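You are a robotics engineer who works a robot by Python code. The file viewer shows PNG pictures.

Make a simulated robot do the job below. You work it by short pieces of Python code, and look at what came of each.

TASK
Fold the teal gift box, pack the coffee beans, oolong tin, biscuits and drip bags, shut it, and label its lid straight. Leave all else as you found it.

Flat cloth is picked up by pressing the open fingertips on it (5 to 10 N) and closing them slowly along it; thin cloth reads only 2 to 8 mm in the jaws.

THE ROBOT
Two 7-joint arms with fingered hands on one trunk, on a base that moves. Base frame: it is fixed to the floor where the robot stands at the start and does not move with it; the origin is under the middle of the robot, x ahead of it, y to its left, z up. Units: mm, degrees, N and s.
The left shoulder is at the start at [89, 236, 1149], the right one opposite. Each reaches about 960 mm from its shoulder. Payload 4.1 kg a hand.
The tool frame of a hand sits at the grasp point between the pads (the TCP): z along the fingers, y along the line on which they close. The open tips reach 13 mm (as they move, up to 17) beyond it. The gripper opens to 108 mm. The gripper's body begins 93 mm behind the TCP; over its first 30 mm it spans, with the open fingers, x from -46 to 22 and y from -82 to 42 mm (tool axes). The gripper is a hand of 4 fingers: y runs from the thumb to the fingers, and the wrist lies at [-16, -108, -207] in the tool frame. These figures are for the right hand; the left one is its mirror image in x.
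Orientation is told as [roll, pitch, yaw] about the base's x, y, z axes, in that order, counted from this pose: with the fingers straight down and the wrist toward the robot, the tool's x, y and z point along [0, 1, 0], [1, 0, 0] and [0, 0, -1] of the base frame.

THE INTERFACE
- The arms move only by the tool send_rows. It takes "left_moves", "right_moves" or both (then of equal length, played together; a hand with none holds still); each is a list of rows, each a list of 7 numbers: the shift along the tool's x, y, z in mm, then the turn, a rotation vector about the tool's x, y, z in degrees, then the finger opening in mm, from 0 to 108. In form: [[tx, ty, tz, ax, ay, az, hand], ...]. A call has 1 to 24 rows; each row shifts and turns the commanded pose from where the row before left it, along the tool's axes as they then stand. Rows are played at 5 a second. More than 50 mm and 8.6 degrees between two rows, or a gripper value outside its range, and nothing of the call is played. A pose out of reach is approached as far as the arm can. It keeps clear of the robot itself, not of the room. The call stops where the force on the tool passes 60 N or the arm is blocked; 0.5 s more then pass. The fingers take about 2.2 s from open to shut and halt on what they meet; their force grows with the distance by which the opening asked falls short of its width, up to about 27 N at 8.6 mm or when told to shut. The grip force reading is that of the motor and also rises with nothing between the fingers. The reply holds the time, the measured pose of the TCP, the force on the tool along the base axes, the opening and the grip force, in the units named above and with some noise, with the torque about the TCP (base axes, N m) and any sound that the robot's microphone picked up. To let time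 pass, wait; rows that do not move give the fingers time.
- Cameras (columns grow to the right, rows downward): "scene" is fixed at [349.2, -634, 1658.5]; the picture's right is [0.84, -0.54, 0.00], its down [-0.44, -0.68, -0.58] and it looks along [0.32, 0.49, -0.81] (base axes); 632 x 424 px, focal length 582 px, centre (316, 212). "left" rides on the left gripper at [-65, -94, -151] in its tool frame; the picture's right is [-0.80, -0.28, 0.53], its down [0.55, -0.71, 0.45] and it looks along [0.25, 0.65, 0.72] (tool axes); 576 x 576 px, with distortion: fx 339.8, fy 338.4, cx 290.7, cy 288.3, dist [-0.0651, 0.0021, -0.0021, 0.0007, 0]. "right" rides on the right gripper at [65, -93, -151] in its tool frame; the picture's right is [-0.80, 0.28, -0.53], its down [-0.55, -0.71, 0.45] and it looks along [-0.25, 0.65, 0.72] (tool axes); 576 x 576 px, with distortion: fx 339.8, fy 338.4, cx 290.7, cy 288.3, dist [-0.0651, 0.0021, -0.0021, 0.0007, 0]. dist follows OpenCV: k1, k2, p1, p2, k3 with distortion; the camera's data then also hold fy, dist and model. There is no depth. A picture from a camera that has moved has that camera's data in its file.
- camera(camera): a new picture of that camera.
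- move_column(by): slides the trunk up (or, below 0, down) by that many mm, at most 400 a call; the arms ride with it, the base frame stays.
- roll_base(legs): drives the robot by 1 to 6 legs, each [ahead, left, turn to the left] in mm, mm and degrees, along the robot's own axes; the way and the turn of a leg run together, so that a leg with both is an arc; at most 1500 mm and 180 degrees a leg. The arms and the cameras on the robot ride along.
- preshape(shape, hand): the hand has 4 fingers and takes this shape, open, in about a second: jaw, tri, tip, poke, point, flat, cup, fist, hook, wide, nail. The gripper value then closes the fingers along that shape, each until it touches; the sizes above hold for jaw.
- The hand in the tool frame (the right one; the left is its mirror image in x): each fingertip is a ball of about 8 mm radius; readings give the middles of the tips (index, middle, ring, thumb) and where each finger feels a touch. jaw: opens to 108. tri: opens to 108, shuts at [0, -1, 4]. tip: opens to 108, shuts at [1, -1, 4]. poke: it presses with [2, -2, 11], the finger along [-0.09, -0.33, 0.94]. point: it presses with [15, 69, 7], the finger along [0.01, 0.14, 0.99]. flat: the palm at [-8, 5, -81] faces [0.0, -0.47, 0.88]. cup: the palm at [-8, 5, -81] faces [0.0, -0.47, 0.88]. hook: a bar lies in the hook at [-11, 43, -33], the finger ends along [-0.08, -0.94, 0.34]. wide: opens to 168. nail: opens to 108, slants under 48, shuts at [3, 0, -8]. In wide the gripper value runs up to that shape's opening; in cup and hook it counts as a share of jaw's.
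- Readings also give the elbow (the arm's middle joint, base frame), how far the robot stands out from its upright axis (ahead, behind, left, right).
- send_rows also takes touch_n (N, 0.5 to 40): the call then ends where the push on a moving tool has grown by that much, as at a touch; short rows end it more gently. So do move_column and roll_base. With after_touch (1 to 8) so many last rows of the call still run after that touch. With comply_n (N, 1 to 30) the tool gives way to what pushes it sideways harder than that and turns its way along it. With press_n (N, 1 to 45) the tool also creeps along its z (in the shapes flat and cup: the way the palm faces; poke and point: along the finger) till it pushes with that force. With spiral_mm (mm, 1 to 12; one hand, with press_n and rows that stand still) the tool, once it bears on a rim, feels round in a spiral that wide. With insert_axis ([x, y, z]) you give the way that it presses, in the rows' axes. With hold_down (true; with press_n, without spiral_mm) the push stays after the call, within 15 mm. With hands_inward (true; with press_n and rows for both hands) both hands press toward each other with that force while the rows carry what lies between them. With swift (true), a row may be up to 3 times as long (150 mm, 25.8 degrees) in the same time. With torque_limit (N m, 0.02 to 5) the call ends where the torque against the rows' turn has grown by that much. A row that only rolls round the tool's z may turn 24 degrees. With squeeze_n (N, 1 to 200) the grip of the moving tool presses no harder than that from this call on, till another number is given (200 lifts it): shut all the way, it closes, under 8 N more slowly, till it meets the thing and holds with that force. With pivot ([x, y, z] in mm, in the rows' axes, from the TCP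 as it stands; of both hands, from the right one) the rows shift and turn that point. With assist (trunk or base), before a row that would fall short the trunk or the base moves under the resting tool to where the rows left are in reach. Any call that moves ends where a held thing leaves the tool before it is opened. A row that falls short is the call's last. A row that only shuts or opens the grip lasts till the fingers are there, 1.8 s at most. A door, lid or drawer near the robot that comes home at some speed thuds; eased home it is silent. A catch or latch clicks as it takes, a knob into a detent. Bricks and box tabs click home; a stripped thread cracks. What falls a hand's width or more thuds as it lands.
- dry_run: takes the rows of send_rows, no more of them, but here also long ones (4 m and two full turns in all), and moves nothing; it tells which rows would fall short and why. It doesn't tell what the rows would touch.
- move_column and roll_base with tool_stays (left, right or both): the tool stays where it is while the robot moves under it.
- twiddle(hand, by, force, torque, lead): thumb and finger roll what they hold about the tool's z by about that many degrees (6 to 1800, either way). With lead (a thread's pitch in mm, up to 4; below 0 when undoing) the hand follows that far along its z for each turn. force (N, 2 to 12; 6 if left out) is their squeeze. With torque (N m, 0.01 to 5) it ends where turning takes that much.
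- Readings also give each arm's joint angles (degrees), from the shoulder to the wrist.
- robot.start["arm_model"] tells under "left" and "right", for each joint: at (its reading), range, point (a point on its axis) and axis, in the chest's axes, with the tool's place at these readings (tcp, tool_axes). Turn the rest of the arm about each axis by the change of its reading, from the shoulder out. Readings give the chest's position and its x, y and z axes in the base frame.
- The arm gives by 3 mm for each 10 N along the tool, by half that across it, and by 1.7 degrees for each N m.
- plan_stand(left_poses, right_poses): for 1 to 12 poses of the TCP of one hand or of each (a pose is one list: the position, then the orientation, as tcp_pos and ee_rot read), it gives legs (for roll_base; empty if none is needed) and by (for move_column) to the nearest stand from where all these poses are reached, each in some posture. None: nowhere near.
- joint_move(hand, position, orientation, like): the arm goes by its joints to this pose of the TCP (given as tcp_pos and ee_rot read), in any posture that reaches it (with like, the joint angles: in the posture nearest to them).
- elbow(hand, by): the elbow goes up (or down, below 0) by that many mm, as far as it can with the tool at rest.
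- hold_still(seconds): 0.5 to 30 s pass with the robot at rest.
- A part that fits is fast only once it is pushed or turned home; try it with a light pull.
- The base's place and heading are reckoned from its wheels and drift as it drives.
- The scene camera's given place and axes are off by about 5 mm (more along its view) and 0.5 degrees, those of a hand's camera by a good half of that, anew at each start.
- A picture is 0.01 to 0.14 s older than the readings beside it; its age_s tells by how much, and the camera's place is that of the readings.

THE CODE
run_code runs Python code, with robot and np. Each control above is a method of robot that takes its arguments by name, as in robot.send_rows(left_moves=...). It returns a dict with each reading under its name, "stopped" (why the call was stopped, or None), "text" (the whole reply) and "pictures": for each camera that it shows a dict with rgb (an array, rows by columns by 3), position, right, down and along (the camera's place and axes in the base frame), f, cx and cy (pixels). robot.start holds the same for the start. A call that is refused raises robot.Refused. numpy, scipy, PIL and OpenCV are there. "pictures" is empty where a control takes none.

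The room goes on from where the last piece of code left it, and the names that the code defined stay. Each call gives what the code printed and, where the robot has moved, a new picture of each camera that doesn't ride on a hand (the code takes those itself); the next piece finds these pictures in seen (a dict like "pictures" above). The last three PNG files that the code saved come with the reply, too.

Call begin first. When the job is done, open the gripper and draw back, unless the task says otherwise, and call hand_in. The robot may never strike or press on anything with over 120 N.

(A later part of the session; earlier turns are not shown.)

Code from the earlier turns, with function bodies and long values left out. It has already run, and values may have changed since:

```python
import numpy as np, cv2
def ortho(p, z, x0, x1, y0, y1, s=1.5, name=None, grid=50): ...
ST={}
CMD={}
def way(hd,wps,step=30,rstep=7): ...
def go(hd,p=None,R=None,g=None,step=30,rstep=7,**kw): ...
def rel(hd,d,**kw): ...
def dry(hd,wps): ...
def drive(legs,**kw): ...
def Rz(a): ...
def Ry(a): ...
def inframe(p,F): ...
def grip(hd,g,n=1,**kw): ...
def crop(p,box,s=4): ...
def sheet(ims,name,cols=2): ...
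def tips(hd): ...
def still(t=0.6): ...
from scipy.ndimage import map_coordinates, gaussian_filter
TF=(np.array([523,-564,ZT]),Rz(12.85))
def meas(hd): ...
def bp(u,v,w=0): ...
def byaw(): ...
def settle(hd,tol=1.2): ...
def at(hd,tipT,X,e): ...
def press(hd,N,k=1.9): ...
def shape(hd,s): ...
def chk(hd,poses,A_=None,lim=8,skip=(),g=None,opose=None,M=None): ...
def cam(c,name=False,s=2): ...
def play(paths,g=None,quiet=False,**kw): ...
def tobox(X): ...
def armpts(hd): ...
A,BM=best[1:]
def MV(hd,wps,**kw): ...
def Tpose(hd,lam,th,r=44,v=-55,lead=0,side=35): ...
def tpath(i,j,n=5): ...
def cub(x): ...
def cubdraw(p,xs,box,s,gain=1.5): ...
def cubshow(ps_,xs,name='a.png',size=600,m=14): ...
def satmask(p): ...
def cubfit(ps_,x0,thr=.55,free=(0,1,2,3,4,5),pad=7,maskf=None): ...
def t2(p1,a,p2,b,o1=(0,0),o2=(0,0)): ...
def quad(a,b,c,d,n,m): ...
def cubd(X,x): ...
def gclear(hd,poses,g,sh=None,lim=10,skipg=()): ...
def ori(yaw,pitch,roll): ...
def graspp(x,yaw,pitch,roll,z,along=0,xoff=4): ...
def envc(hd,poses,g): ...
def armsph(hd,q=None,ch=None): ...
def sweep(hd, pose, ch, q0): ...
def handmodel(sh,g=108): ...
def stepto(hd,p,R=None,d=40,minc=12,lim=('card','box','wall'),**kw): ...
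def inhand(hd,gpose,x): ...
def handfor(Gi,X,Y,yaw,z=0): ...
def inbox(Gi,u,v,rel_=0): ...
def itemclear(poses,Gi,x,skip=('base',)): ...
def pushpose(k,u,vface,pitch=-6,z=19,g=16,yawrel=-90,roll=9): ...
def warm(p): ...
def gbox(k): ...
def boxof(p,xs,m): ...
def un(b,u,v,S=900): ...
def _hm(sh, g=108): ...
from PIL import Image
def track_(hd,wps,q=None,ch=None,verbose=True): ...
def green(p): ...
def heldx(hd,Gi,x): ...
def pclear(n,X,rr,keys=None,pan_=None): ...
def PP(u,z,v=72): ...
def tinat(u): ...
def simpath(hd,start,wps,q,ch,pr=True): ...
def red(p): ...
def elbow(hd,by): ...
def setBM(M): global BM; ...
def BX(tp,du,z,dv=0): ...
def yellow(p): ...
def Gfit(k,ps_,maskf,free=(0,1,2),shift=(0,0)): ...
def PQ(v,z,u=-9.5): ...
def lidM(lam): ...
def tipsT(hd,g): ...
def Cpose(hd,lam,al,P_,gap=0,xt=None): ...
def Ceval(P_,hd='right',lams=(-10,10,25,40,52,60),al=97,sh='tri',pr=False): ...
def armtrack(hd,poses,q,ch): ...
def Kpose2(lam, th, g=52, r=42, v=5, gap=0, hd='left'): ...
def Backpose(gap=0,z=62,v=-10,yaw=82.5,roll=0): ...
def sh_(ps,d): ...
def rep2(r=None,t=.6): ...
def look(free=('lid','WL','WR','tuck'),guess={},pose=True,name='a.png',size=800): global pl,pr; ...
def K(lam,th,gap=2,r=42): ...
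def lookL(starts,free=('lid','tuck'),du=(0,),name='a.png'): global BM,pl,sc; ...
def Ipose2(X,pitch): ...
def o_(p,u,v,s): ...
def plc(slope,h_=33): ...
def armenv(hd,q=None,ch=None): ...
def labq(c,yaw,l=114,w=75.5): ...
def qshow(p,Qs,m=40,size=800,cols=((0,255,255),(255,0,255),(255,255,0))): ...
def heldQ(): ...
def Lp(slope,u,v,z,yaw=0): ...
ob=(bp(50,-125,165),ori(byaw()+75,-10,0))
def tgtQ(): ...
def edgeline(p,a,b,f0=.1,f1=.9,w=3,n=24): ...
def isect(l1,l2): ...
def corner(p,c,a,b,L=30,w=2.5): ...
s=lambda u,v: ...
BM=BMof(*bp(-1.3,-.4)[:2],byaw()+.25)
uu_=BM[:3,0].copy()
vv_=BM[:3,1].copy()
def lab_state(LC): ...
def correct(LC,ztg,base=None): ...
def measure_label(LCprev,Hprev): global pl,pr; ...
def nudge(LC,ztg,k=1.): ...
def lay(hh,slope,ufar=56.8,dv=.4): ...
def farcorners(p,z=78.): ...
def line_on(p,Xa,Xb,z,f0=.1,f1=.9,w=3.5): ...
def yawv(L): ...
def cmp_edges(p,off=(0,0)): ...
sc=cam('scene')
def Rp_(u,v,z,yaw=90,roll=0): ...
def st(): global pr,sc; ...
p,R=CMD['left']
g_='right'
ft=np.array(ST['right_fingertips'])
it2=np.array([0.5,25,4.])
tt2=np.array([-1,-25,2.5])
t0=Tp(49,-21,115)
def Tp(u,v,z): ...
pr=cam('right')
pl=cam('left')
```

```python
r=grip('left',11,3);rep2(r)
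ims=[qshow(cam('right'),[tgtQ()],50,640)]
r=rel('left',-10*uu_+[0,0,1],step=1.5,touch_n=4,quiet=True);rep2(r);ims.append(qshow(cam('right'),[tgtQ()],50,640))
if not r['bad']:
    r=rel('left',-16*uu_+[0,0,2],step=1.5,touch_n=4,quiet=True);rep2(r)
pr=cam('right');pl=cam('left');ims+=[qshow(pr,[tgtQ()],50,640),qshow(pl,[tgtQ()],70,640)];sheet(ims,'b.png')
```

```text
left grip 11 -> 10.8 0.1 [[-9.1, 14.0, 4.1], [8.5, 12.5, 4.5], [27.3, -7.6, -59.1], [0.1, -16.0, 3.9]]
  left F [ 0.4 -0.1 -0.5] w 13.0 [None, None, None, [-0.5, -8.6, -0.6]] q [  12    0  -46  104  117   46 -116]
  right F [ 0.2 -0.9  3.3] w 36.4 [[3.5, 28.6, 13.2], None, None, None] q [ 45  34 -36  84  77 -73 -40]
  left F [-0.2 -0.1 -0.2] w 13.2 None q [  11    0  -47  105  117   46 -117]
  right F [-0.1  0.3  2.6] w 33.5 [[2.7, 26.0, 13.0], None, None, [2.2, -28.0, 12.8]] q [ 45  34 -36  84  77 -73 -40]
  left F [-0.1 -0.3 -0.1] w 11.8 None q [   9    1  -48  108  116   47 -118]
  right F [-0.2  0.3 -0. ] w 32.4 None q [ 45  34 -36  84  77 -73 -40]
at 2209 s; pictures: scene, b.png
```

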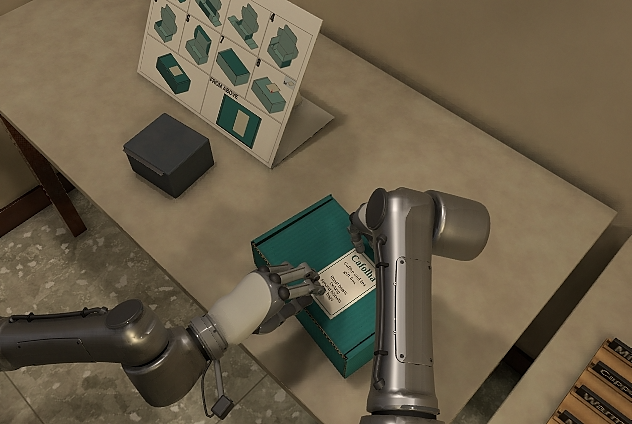

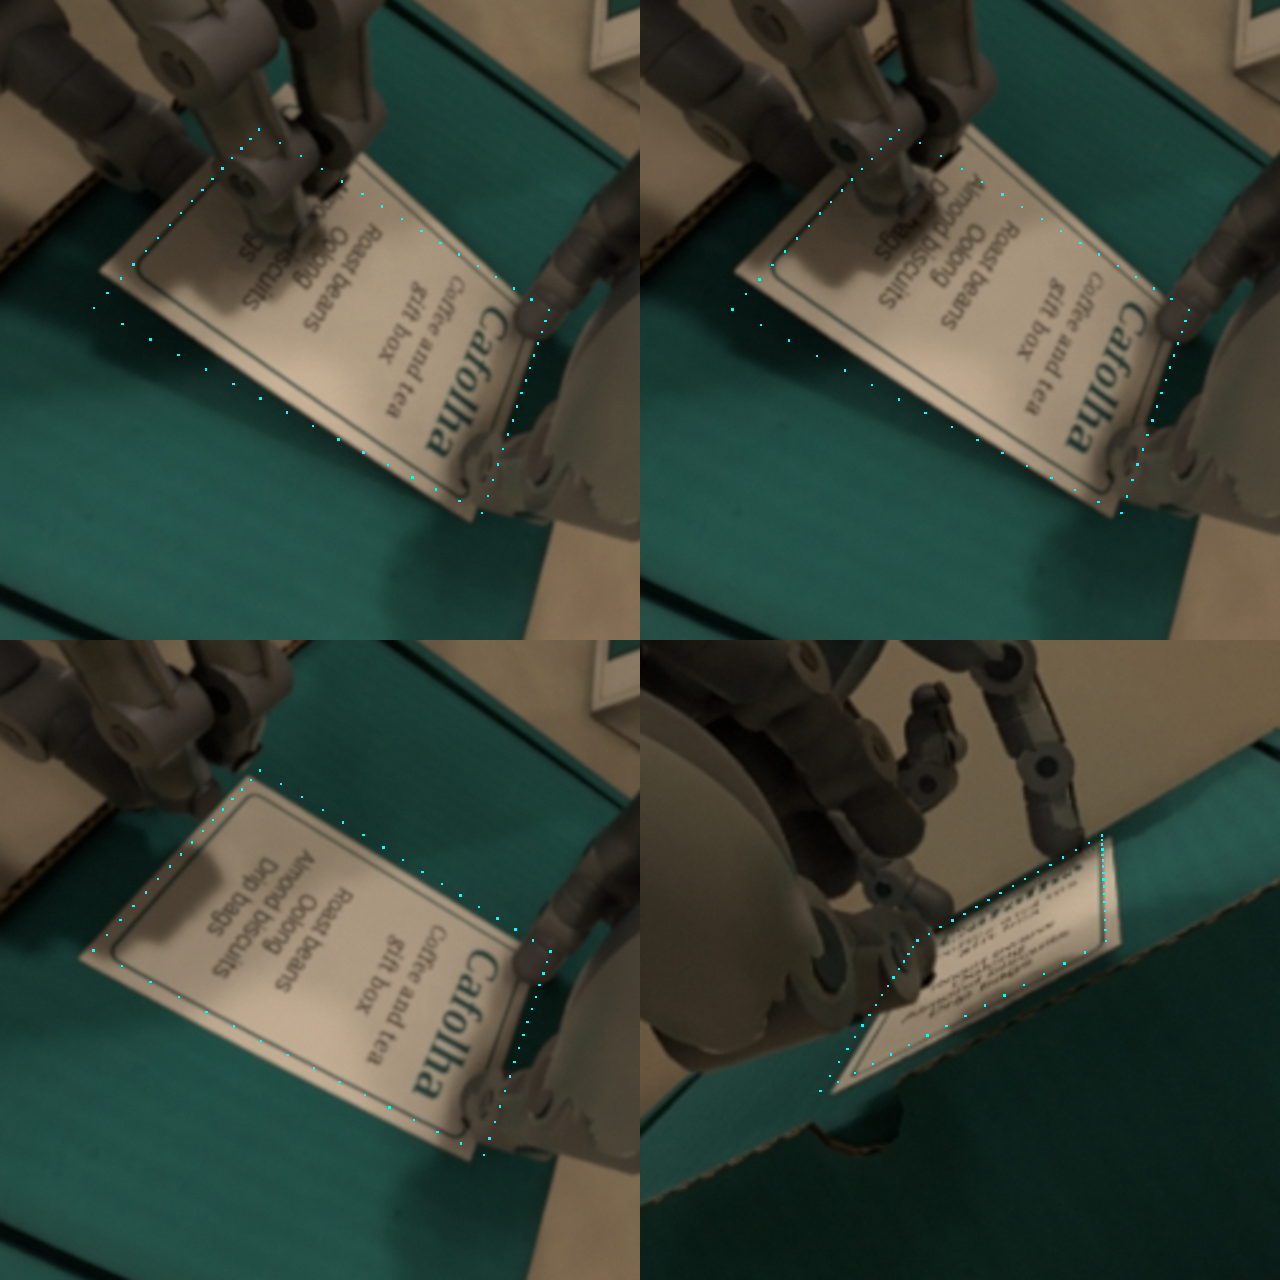

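```python
rel('right',[0,0,40],step=5,quiet=True)
stepto('right',*ob,d=60,minc=30)
stepto('left',bp(-95,-10,150),d=40,minc=25)
print(ST['left_joint angles']);o=track_('left',[(bp(-40,70,185),ori(byaw()-10,-15,0))]);dry('left',[(bp(-40,70,185),ori(byaw()-10,-15,0))])
still(.5);pr=cam('right');sc=cam('scene')
def lidz(u): return 78.7-(81-u)*np.tan(np.radians(A['lid']-90))
def measure_flat(p,off=(0,0)):
    b=lambda u,v,z=None:bp(u+off[0],v+off[1],lidz(u) if z is None else z)
    far=line_on(p,b(55,-60),b(55,15),lidz(55));near=line_on(p,b(-59,-60),b(-59,15),lidz(-59))
    rt=line_on(p,b(-59,-60.5),b(55,-60.5),(lidz(-59),lidz(55)));lf=line_on(p,b(-59,15.5),b(55,15.5),(lidz(-59),lidz(55)))
    back=line_on(p,b(82,-110,77.5),b(82,110,77.5),77.5)
    gr=line_on(p,b(-70,-116,77),b(70,-116,77),77.,w=2.5);gl=line_on(p,b(-70,116,77),b(70,116,77),77.,w=2.5)
    yu=lambda L:round(np.degrees(np.arctan2((L[1]-L[0])[1],(L[1]-L[0])[0])),2)
    print(p['name'],'u',near[:,0].mean().round(1),far[:,0].mean().round(1),'v',rt[:,1].mean().round(1),lf[:,1].mean().round(1),'yaw',yawv(far),yawv(near),yu(rt),yu(lf),'| back u',back[:,0].mean().round(1),yawv(back),'gaps v',gr[:,1].mean().round(1),gl[:,1].mean().round(1),yu(gr),yu(gl))
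measure_flat(pr);measure_flat(sc,(1,4))
Fb=(bp(0,0,0),BM[:3,:3])
sheet([ortho(inframe(p,Fb),77,-100,100,-140,140,3.4,None,20) for p in(pr,sc)],'a.png')
```

```text
[196. 128. 165.] {'card': 521, 'wall': 456, 'box': 206, 'cam': 418, 'disp': 585, 'table': 263} elbow [-178. -109.  283.] [ 34.  46. -22.  98.  82. -69. -32.]
[ 74. 268. 150.] {'card': 432, 'wall': 718, 'box': 168, 'cam': 705, 'disp': 329, 'table': 158} elbow [-326.  611.  101.] [   8.    3.  -49.  117.  122.   51. -125.]
[7.8, 3.4, -48.6, 116.9, 122.2, 50.7, -125.3]
[ 84. 281. 156.] 0.0 [  12.    5.  -44.  119.  137.   56. -135.] 25 422 168 302
[ 96. 292. 162.] 0.0 [  16.    7.  -40.  120.  151.   61. -142.] 13 411 172 271
[107. 303. 167.] 0.0 [  21.    9.  -36.  119.  163.   67. -147.] 1 398 177 244
[119. 315. 173.] 0.066 [  13.   -8.  -22.  118.  164.   67. -172.] 0 396 186 283
[130. 326. 179.] 0.131 [  18.   -9.  -21.  116.  164.   76. -172.] 0 392 194 274
[141. 338. 185.] 0.197 [  24.  -10.  -18.  113.  164.   85. -172.] 0 386 203 260
left hand would fall short: row 1 (row 1: joint 5 at its end (1 is at the shoulder); short by 50.0 mm and 21.0 degrees; another posture of the arm reaches the last pose; with assist the robot looks for a place from which the rows are in reach)
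left fingertips at the last pose, as now bent (base frame): [[599.0, -212.0, 965.0], [601.0, -195.0, 965.0], [567.0, -172.0, 1022.0], [574.0, -200.0, 959.0]]
right u -58.4 55.1 v -62.2 14.4 yaw -0.01 0.24 0.12 0.3 | back u 82.2 -0.05 gaps v -117.3 121.2 0.45 5.77
scene u -58.2 55.2 v -56.2 19.7 yaw 0.7 0.79 0.73 0.67 | back u 82.7 0.45 gaps v -113.9 122.2 0.59 0.54
at 2216 s; pictures: scene, a.png
```

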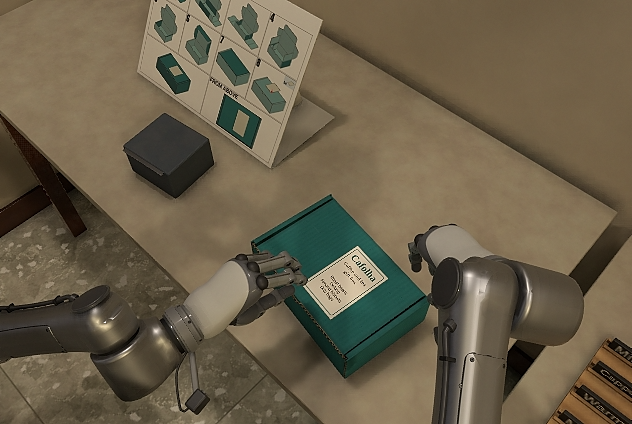

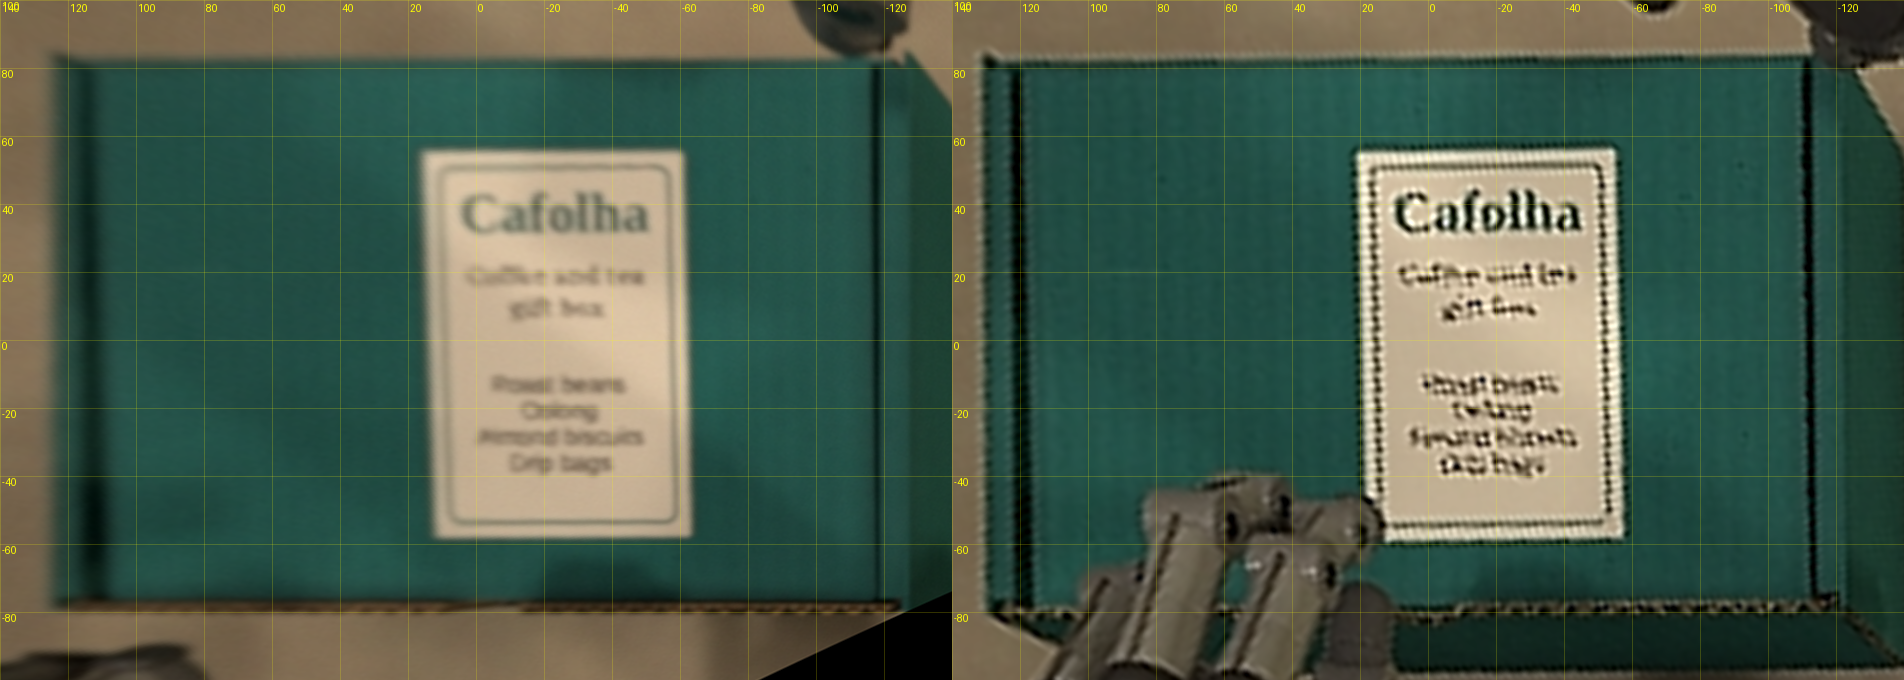

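```python
stepto('left',(50,450,190),ori(-10,-60,0),d=50,minc=30,lim=('card','box','wall','table','disp'))
g_='right';shape(g_,'poke');still(.8);print(ST['right_fingertips'])
Rw=ori(byaw()+70,-8,0);PTp=np.array([2.6,0,3.])
def Wp(u,v,dz=0): return at(g_,PTp,bp(u,v,lidz(u)+8+dz),Rw)
print(chk(g_,[Wp(-50,-22),Wp(50,10),Wp(-50,10)],lim=20))
stepto(g_,*Wp(-2,-22.5,30),d=40,minc=30)
def dab(u,v,N=10):
    MV(g_,[Wp(u,v,8)],step=12,allow=-5);r=go(g_,Wp(u,v,-6)[0],step=1.5,touch_n=2.5,quiet=True) if False else None
    r=play({g_:[Wp(u,v,3)]},quiet=True)
    r=play({g_:[CMD[g_]]*7},quiet=True,press_n=N)
    print((u,v),'F',np.round(TF[1].T@np.array(r.get('right_mean force',r['right_contact_force'])),1),'tip',tobox(tips(g_)[0])[0].round(1),[l for l in r['text'].split('\n') if 'heard' in l],r['stopped'])
    rel(g_,[0,0,11],step=6,quiet=True)
dab(-2,-22.5)
stepto(g_,*ob,d=60,minc=30);still(.5);pr=cam('right');sc=cam('scene');measure_flat(pr);measure_flat(sc,(1,4))
```

```text
[ 51. 451. 189.] {'card': 412, 'wall': 742, 'box': 235, 'cam': 730, 'disp': 245, 'table': 192} elbow [-370.  783.  139.] [   0.   29.  -38.  137.  132.   46. -120.]
right poke [[2.1, 6.5, 5.3], [-10.5, -3.3, -44.3], [-27.0, -7.0, -55.6], [7.8, -0.5, -41.5]] 0.2
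[[2.5, 1.6, 4.4], [-9.3, -3.4, -49.9], [-27.0, -8.0, -59.6], [6.5, -2.0, -45.1]]
{'lid': (-0.0, 'itip', 0)}
[164. 236. 116.] {'card': 428, 'wall': 492, 'box': 142, 'cam': 419, 'disp': 460, 'table': 207} elbow [-180.  -62.  232.] [ 31.  37. -31. 107.  61. -65. -14.]
(-2, -22.5) F [0.9 0.8 7.5] tip [ -1.4 -23.7  83.2] [] None
[195. 128. 160.] {'card': 522, 'wall': 457, 'box': 203, 'cam': 418, 'disp': 584, 'table': 261} elbow [-179. -114.  282.] [ 34.  47. -23.  98.  82. -68. -31.]
right u -58.4 54.2 v -63.5 12.5 yaw 0.03 0.25 0.11 0.34 | back u 81.0 -0.0 gaps v -118.2 121.9 0.47 -0.29
scene u -58.2 55.2 v -56.2 19.7 yaw 0.7 0.73 0.76 0.67 | back u 82.7 0.5 gaps v -113.9 122.2 0.59 0.58
at 2236 s; pictures: scene
```

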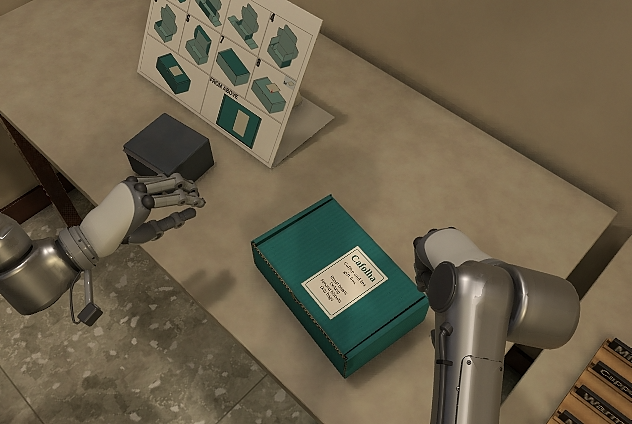

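```python
settle(g_)
stepto(g_,*Wp(20,-40,30),d=50,minc=30);settle(g_)
def down(u,v,N):
    MV(g_,[Wp(u,v,10)],step=12,allow=-5);settle(g_,1.5);play({g_:[Wp(u,v,2)]},quiet=True)
    r=play({g_:[CMD[g_]]*8},quiet=True,press_n=N)
    if r['bad']: raise RuntimeError('stop')
    return r
def info(r,t=''): print(t,'F',np.round(BM[:3,:3].T@TF[1].T@np.array(r['right_contact_force']),1),'tip',tobox(tips(g_)[0])[0].round(1),[l for l in r['text'].split('\n') if 'heard' in l],r['stopped'])
def lift(): rel(g_,[0,0,14],step=7,quiet=True);settle(g_,1.5)
for u,v in((46,-52),(46,7),(-49,7),(-49,-52)):
    r=down(u,v,10);info(r,(u,v));lift()
sc=cam('scene');pr=cam('right');measure_flat(pr)
```

```text
[183. 217. 119.] {'card': 435, 'wall': 472, 'box': 144, 'cam': 417, 'disp': 480, 'table': 215} elbow [-169.  -71.  244.] [ 34.  39. -31. 103.  66. -64. -17.]
(46, -52) F [-2.   0.8  9.6] tip [ 44.7 -55.7  82.5] [] None
(46, 7) F [ 1.8  0.7 10.6] tip [46.9  5.7 85.7] [] None
(-49, 7) F [-1.2  1.  10.4] tip [-47.2   8.1  81.8] [] None
(-49, -52) F [-0.3  2.  10.1] tip [-47.3 -53.4  82.5] [] None
right u -61.6 56.6 v -61.3 13.4 yaw 10.02 0.42 1.75 -0.06 | back u 84.7 -4.35 gaps v -116.8 118.5 -0.07 4.46
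at 2275 s; pictures: scene
```

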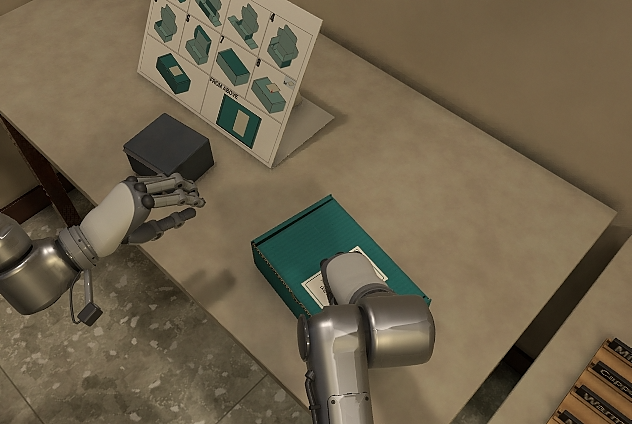

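```python
def wipe(pts,N=8,step=7):
    r=down(*pts[0],N);cur=CMD[g_];z0=lidz(pts[0][0]);ps_=[]
    wps=[(cur[0]+BM[:3,:3]@[u-pts[0][0],v-pts[0][1],lidz(u)-z0],cur[1]) for u,v in pts[1:]]
    r=play({g_:way(g_,wps,step,5)},quiet=True,press_n=N);info(r,pts[-1]);lift()
    if r['bad']: raise RuntimeError('stop')
wipe([(50,-22.5),(-53,-22.5)])
stepto(g_,*Wp(20,-60,50),d=60,minc=30);stepto(g_,*ob,d=60,minc=30);still(.5);pr=cam('right');sc=cam('scene');measure_flat(pr);measure_flat(sc,(1,4))
```

```text
(-53, -22.5) F [ 0.6 -3.4 10.8] tip [-54.4 -30.6  81. ] [] None
[179. 197. 138.] {'card': 460, 'wall': 477, 'box': 165, 'cam': 418, 'disp': 506, 'table': 237} elbow [-173.  -95.  263.] [ 34.  43. -31. 105.  68. -63. -16.]
[195. 130. 165.] {'card': 522, 'wall': 456, 'box': 208, 'cam': 416, 'disp': 586, 'table': 266} elbow [-175. -118.  297.] [ 36.  49. -26.  99.  84. -66. -31.]
right u -59.3 54.7 v -61.1 16.0 yaw -0.08 0.25 0.12 0.34 | back u 81.9 -0.1 gaps v -116.4 112.2 0.33 1.77
scene u -58.2 55.2 v -56.2 19.7 yaw 0.69 0.76 0.77 0.67 | back u 82.7 0.45 gaps v -113.9 122.2 0.61 0.57
at 2291 s; pictures: scene
```

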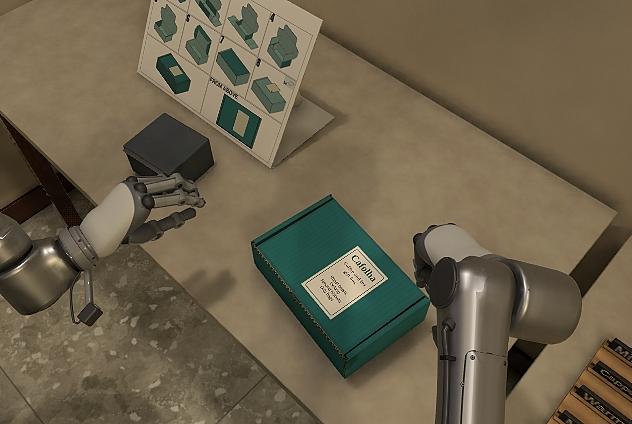

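```python
stepto(g_,*Wp(30,-30,35),d=60,minc=30);settle(g_)
for v in(-34,-10,-45,1,-55,10):
    wipe([(50,v),(-53,v+4)])
for u in(49,-52):
    wipe([(u,-54),(u,12)])
stepto(g_,*Wp(20,-60,50),d=60,minc=30);stepto(g_,*ob,d=60,minc=30);still(.5);pr=cam('right');sc=cam('scene');measure_flat(pr);measure_flat(sc,(1,4))
```

```text
[195. 226. 124.] {'card': 424, 'wall': 461, 'box': 148, 'cam': 417, 'disp': 475, 'table': 221} elbow [-154.  -67.  258.] [ 36.  40. -34. 101.  65. -62. -15.]
(-53, -30) F [ 1.9 -1.5  8.8] tip [-48.7 -28.   80.6] [] None
(-53, -6) F [ 2.  -1.7 10.3] tip [-51.7  -5.2  82.1] [] None
(-53, -41) F [ 2.7 -1.1  9.2] tip [-49.2 -39.5  81.3] [] None
(-53, 5) F [ 2.4 -0.7  9.3] tip [-50.9   5.2  81.3] [] None
(-53, -51) F [ 1.6 -0.5  8. ] tip [-50.5 -46.4  81.9] [] None
(-53, 14) F [1.5 0.3 8.4] tip [-50.3  11.2  80.3] [] None
(49, 12) F [-0.6 -5.9 12.6] tip [51.5 10.5 84.5] [] None
(-52, 12) F [-2.2 -4.5 11.4] tip [-59.9  -6.8  82.7] [] None
[179. 198. 138.] {'card': 459, 'wall': 477, 'box': 163, 'cam': 418, 'disp': 505, 'table': 240} elbow [-170. -103.  276.] [ 36.  46. -35. 105.  70. -60. -14.]
[195. 131. 164.] {'card': 520, 'wall': 456, 'box': 205, 'cam': 414, 'disp': 583, 'table': 264} elbow [-173. -126.  310.] [ 37.  51. -29.  98.  86. -62. -31.]
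right u -59.8 53.1 v -62.9 13.4 yaw 0.03 0.27 0.11 0.38 | back u 80.1 -0.0 gaps v -117.8 123.2 0.38 -0.48
scene u -58.3 55.1 v -56.2 19.7 yaw 0.77 0.82 0.73 0.7 | back u 82.6 0.45 gaps v -113.8 122.2 0.62 0.46
at 2396 s; pictures: scene
```

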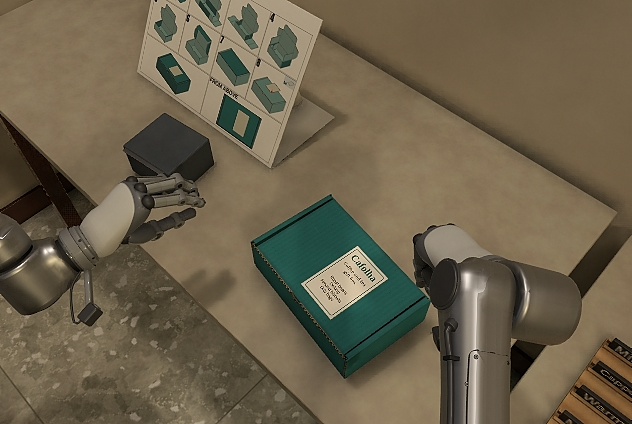

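```python
stepto('right',bp(-60,-230,200),ori(byaw()+40,-25,0),d=60,minc=30);shape('right','jaw')
stepto('left',*Lp(35,-95,45,150,-5),d=50,minc=30,lim=('card','box','wall','table','disp'));still(1.)
pl=cam('left');pr=cam('right');sc=cam('scene')
Image.fromarray(pl['rgb']).resize((1152,1152),Image.LANCZOS).save('a.png');sheet([crop(sc,(220,170,460,400),4),crop(pr,(0,100,400,484),2.4)],'b.png')
```

```text
[ 66.  46. 200.] {'card': 675, 'wall': 664, 'box': 273, 'cam': 426, 'disp': 657, 'table': 273} elbow [-399. -178.  256.] [ -4.  55.  -5. 133.  48. -45.  10.]
right jaw [[8.4, 59.6, 4.2], [-10.0, 55.3, 6.7], [-27.8, 56.4, 1.5], [-6.6, -58.0, 3.3]] 103.9
[ 83. 323. 150.] {'card': 392, 'wall': 704, 'box': 168, 'cam': 729, 'disp': 271, 'table': 153} elbow [-301.  695.  119.] [  11.   17.  -46.  122.  134.   47. -124.]
at 2407 s; pictures: scene, a.png, b.png
```

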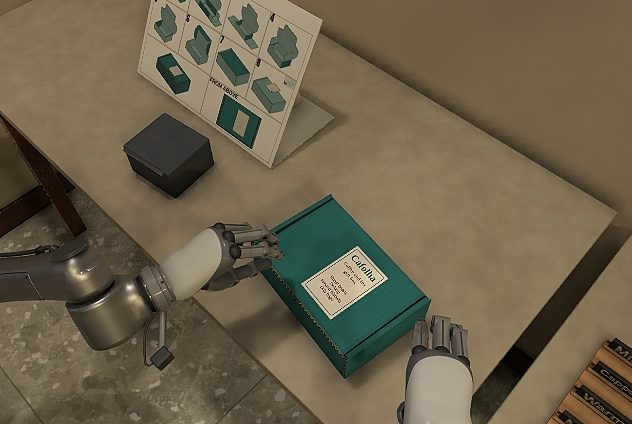

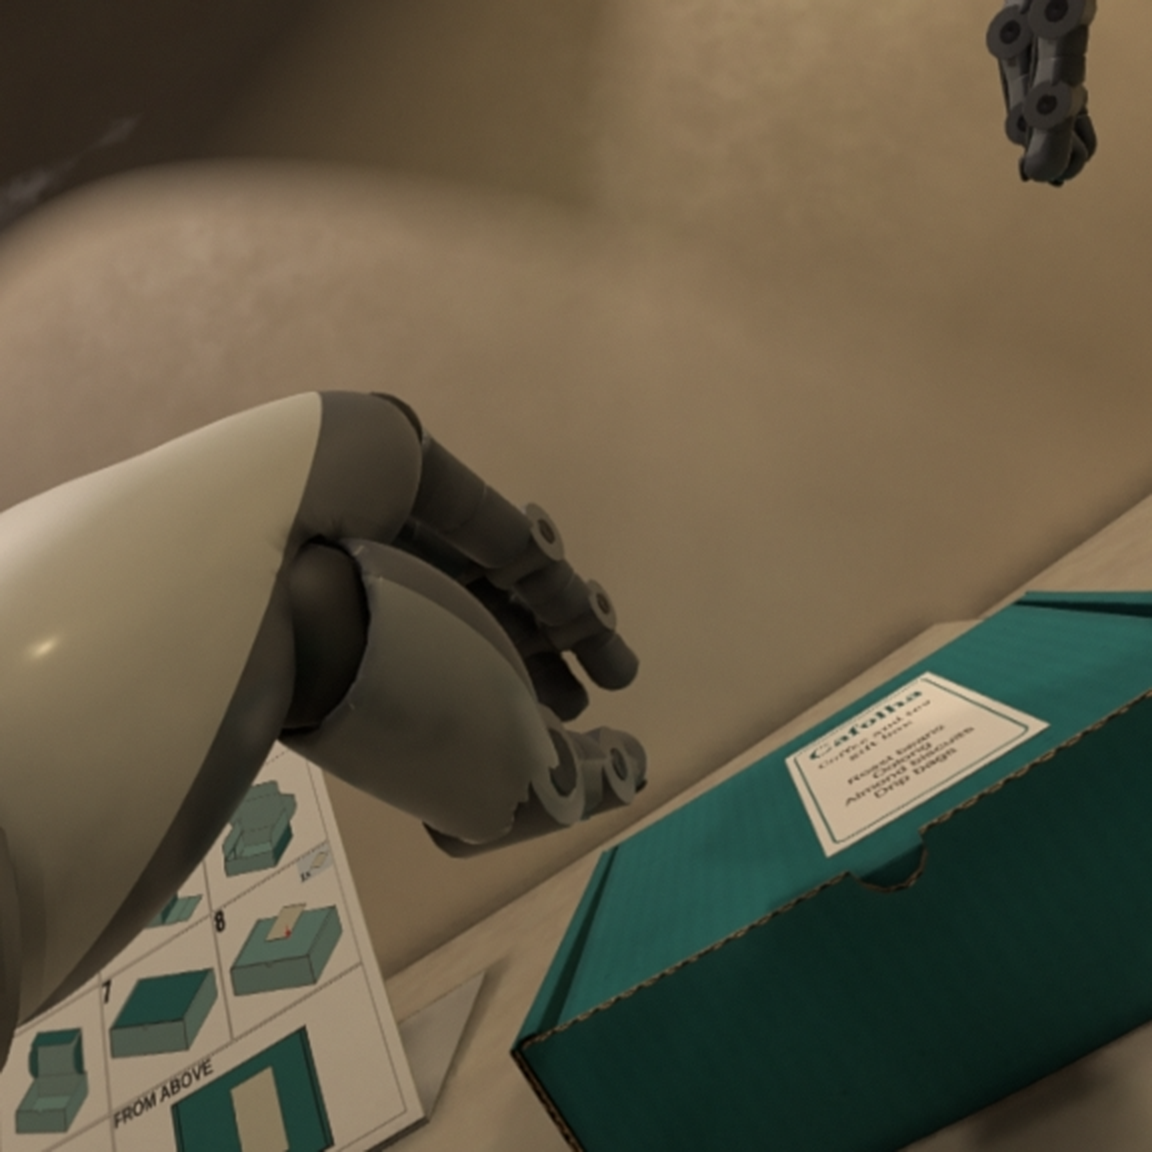

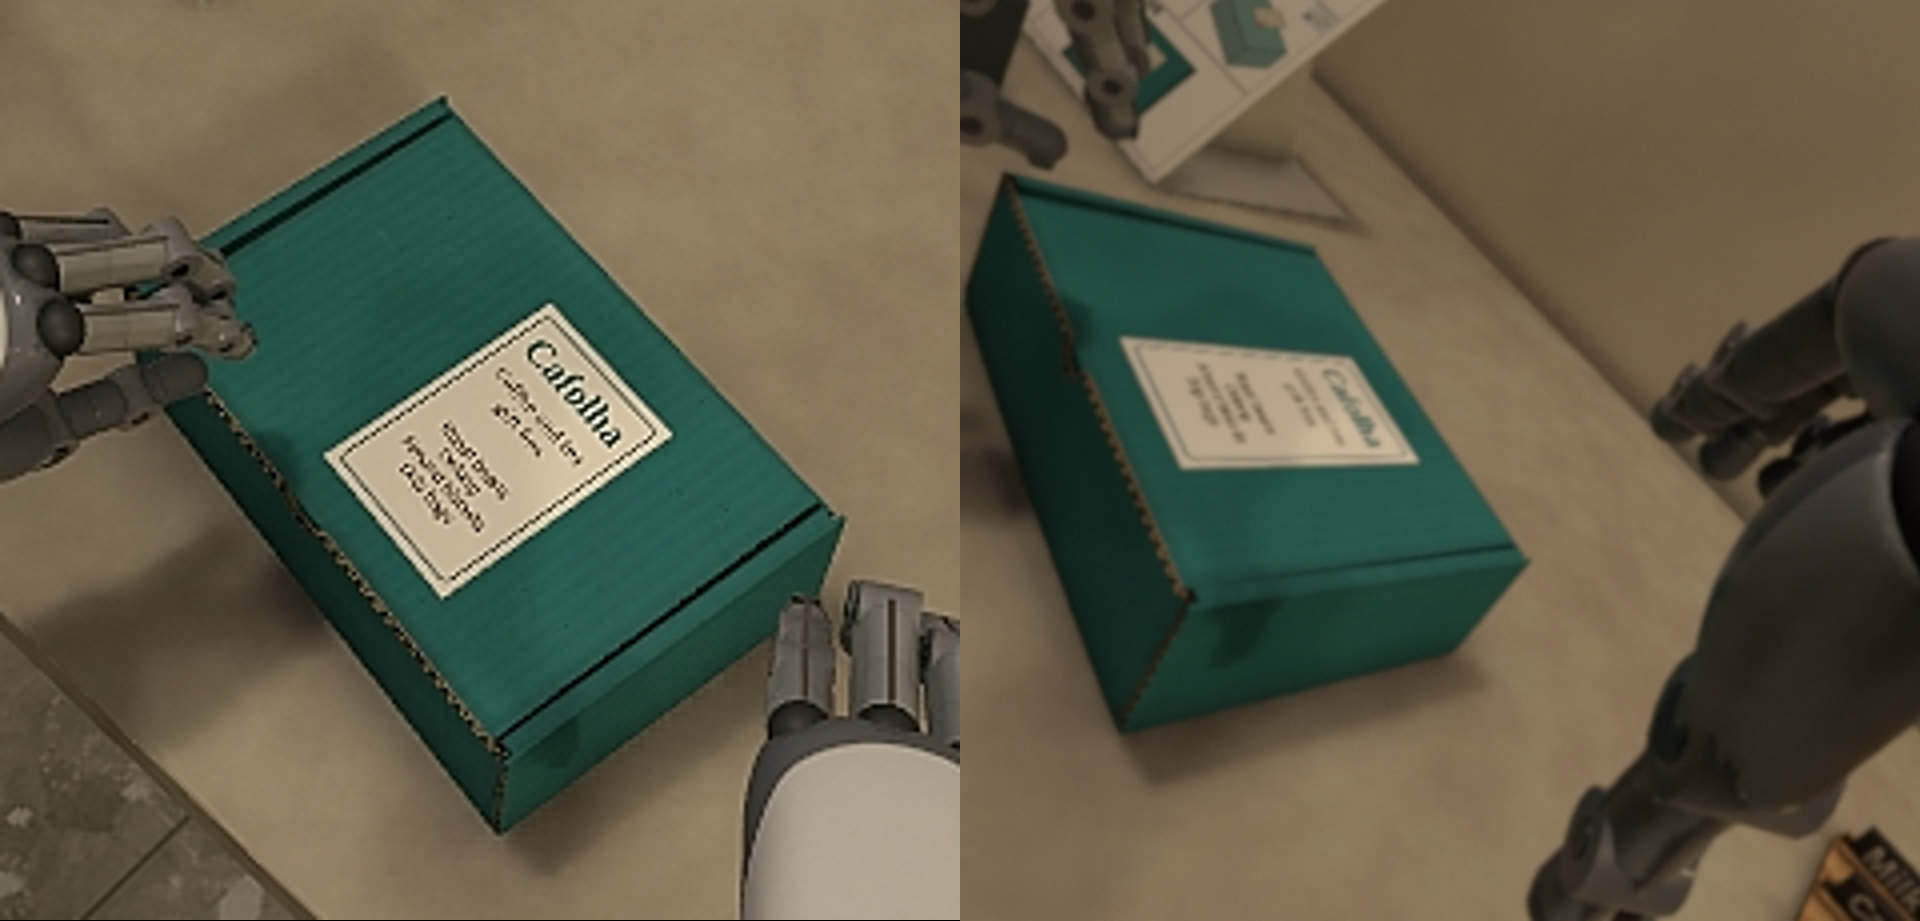

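```python
stepto('left',(40,440,230),ori(-10,-60,0),d=50,minc=30,lim=('card','box','wall','table','disp'))
shape('left','jaw')
drive([[-170,0,0]],touch_n=8)
r=still(25.);print([l for l in r['text'].split('\n') if 'heard' in l],ST['left_gripper_width'],ST['right_gripper_width'])
sc=cam('scene');measure_flat(sc,(1,4))
s0=robot.start['pictures']['scene']['rgb']
sheet([Image.fromarray(s0).resize((948,636),Image.LANCZOS),Image.fromarray(sc['rgb']).resize((948,636),Image.LANCZOS)],'a.png')
d=np.abs(gaussian_filter(s0.astype(float),(1,1,0))/s0.mean()-gaussian_filter(sc['rgb'].astype(float),(1,1,0))/sc['rgb'].mean()).max(2)
Image.fromarray(np.clip(d*400,0,255).astype(np.uint8)).resize((1264,848)).save('b.png')
```

```text
[ 41. 440. 230.] {'card': 441, 'wall': 753, 'box': 260, 'cam': 730, 'disp': 276, 'table': 231} elbow [-347.  784.  136.] [   4.   29.  -38.  143.  138.   52. -126.]
left jaw [[-7.6, 61.3, 4.4], [9.3, 59.0, 4.6], [28.3, 56.4, 1.7], [6.4, -60.3, 1.7]] 107.1
t=2415.7 stop=
  left p=[-126.9  438.   230.8] r=[  0.3 -60.3 -10.9] F=[-0.3  0.3 -0.8] w=105.0 gf=0.0 q=[   4   29  -38  143  138   52 -126]
  right p=[-103.5   43.8  199.3] r=[  0.2 -25.   29.2] F=[ 0.1  0.6 -0.1] w=105.5 gf=0.0 q=[ -4  55  -5 133  48 -45  10]
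[-185.8, -343.3, 12.2] [-181.7, -339.3, 1258.5]
[] 105.0 105.5
scene u -58.3 55.1 v -56.2 19.7 yaw 0.79 0.8 0.76 0.75 | back u 82.6 0.48 gaps v -111.1 122.3 1.29 0.49
at 2441 s; pictures: scene, a.png, b.png
```

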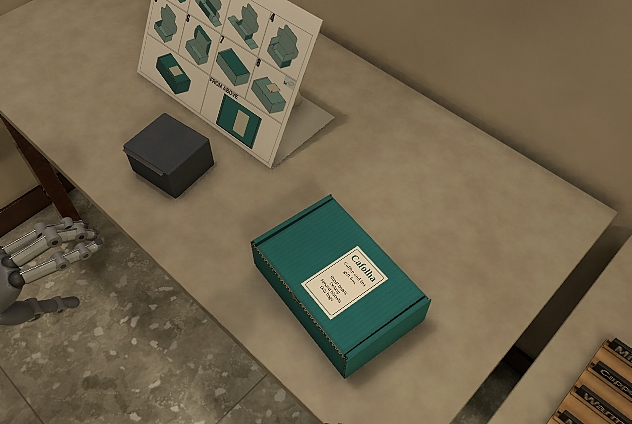

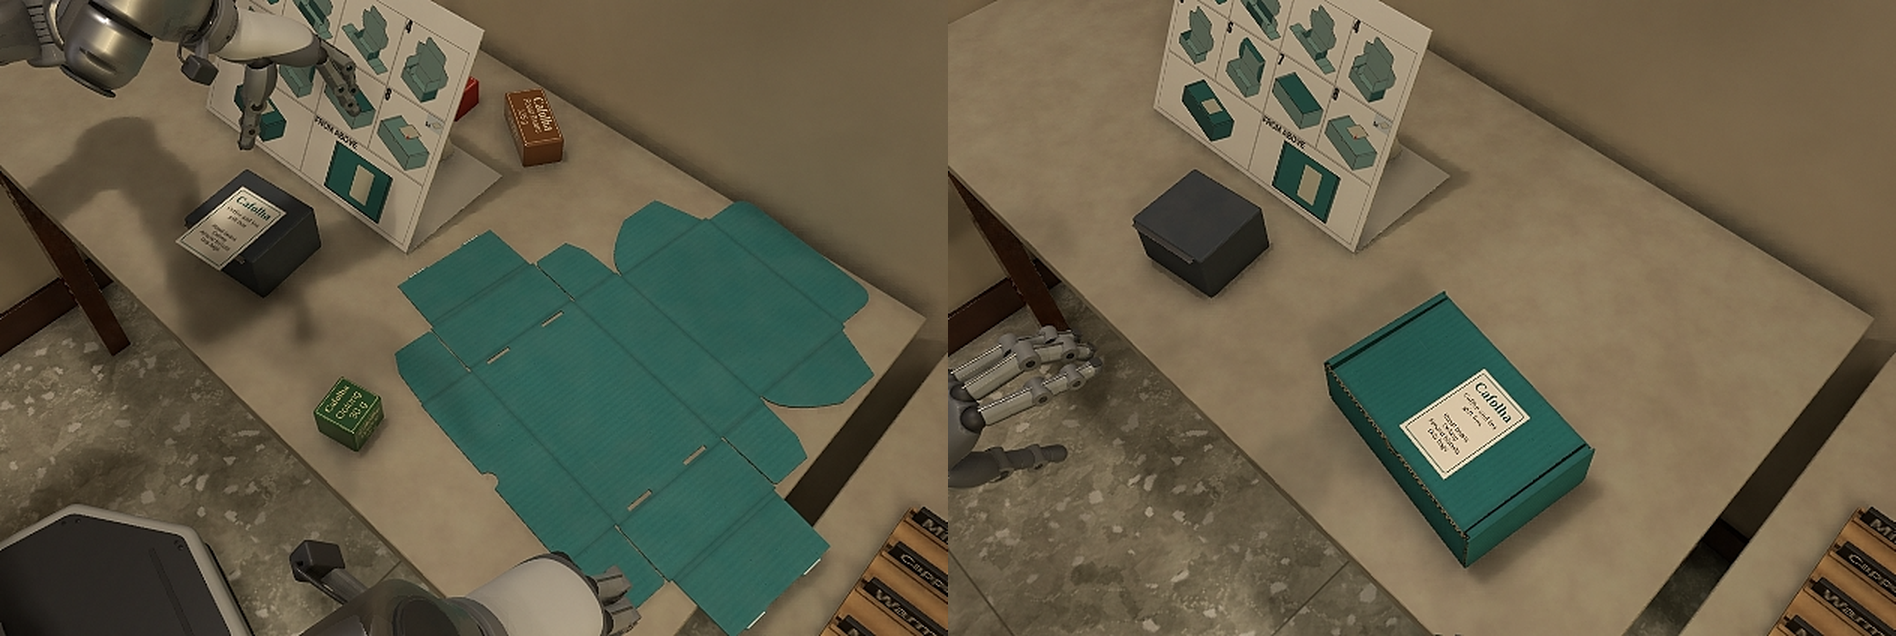

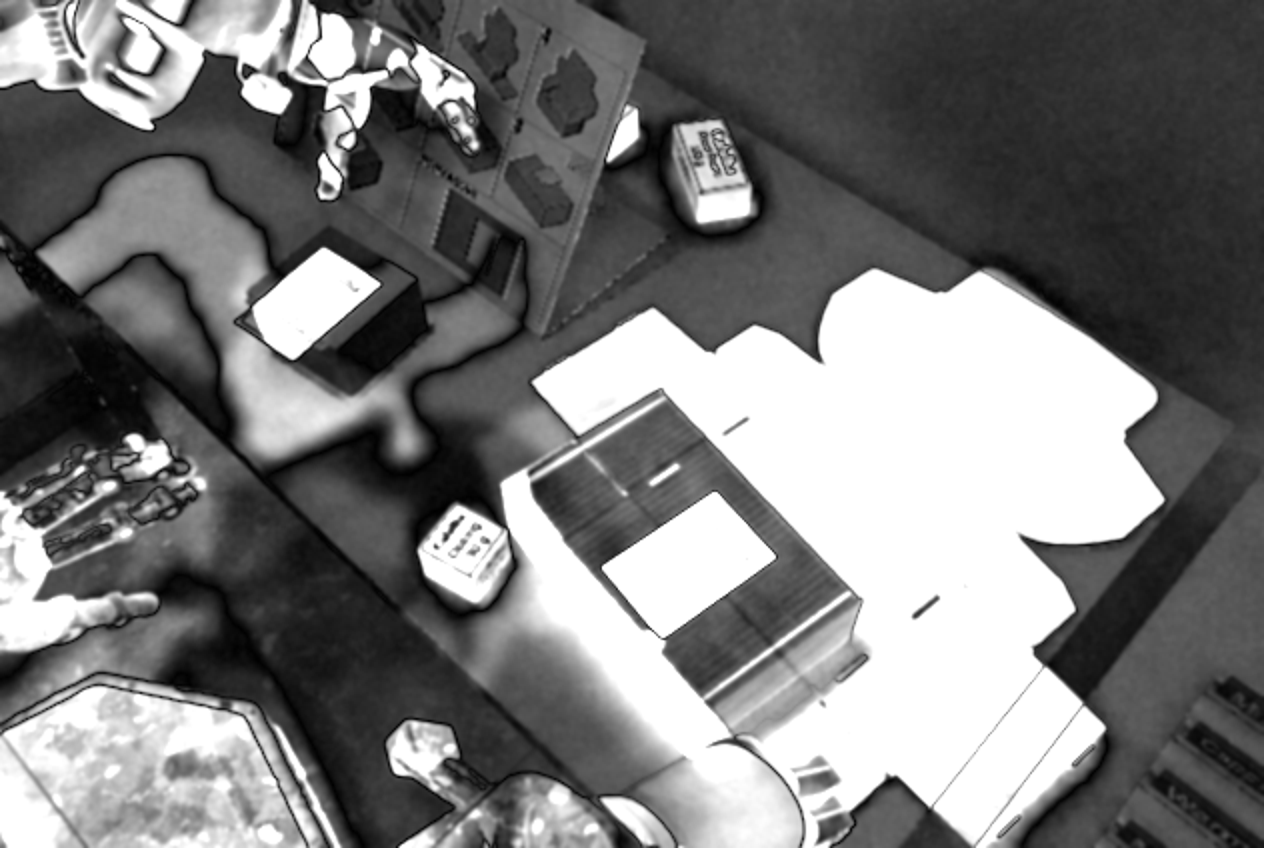

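Request:
hand_in()

```text
Handed in.
```

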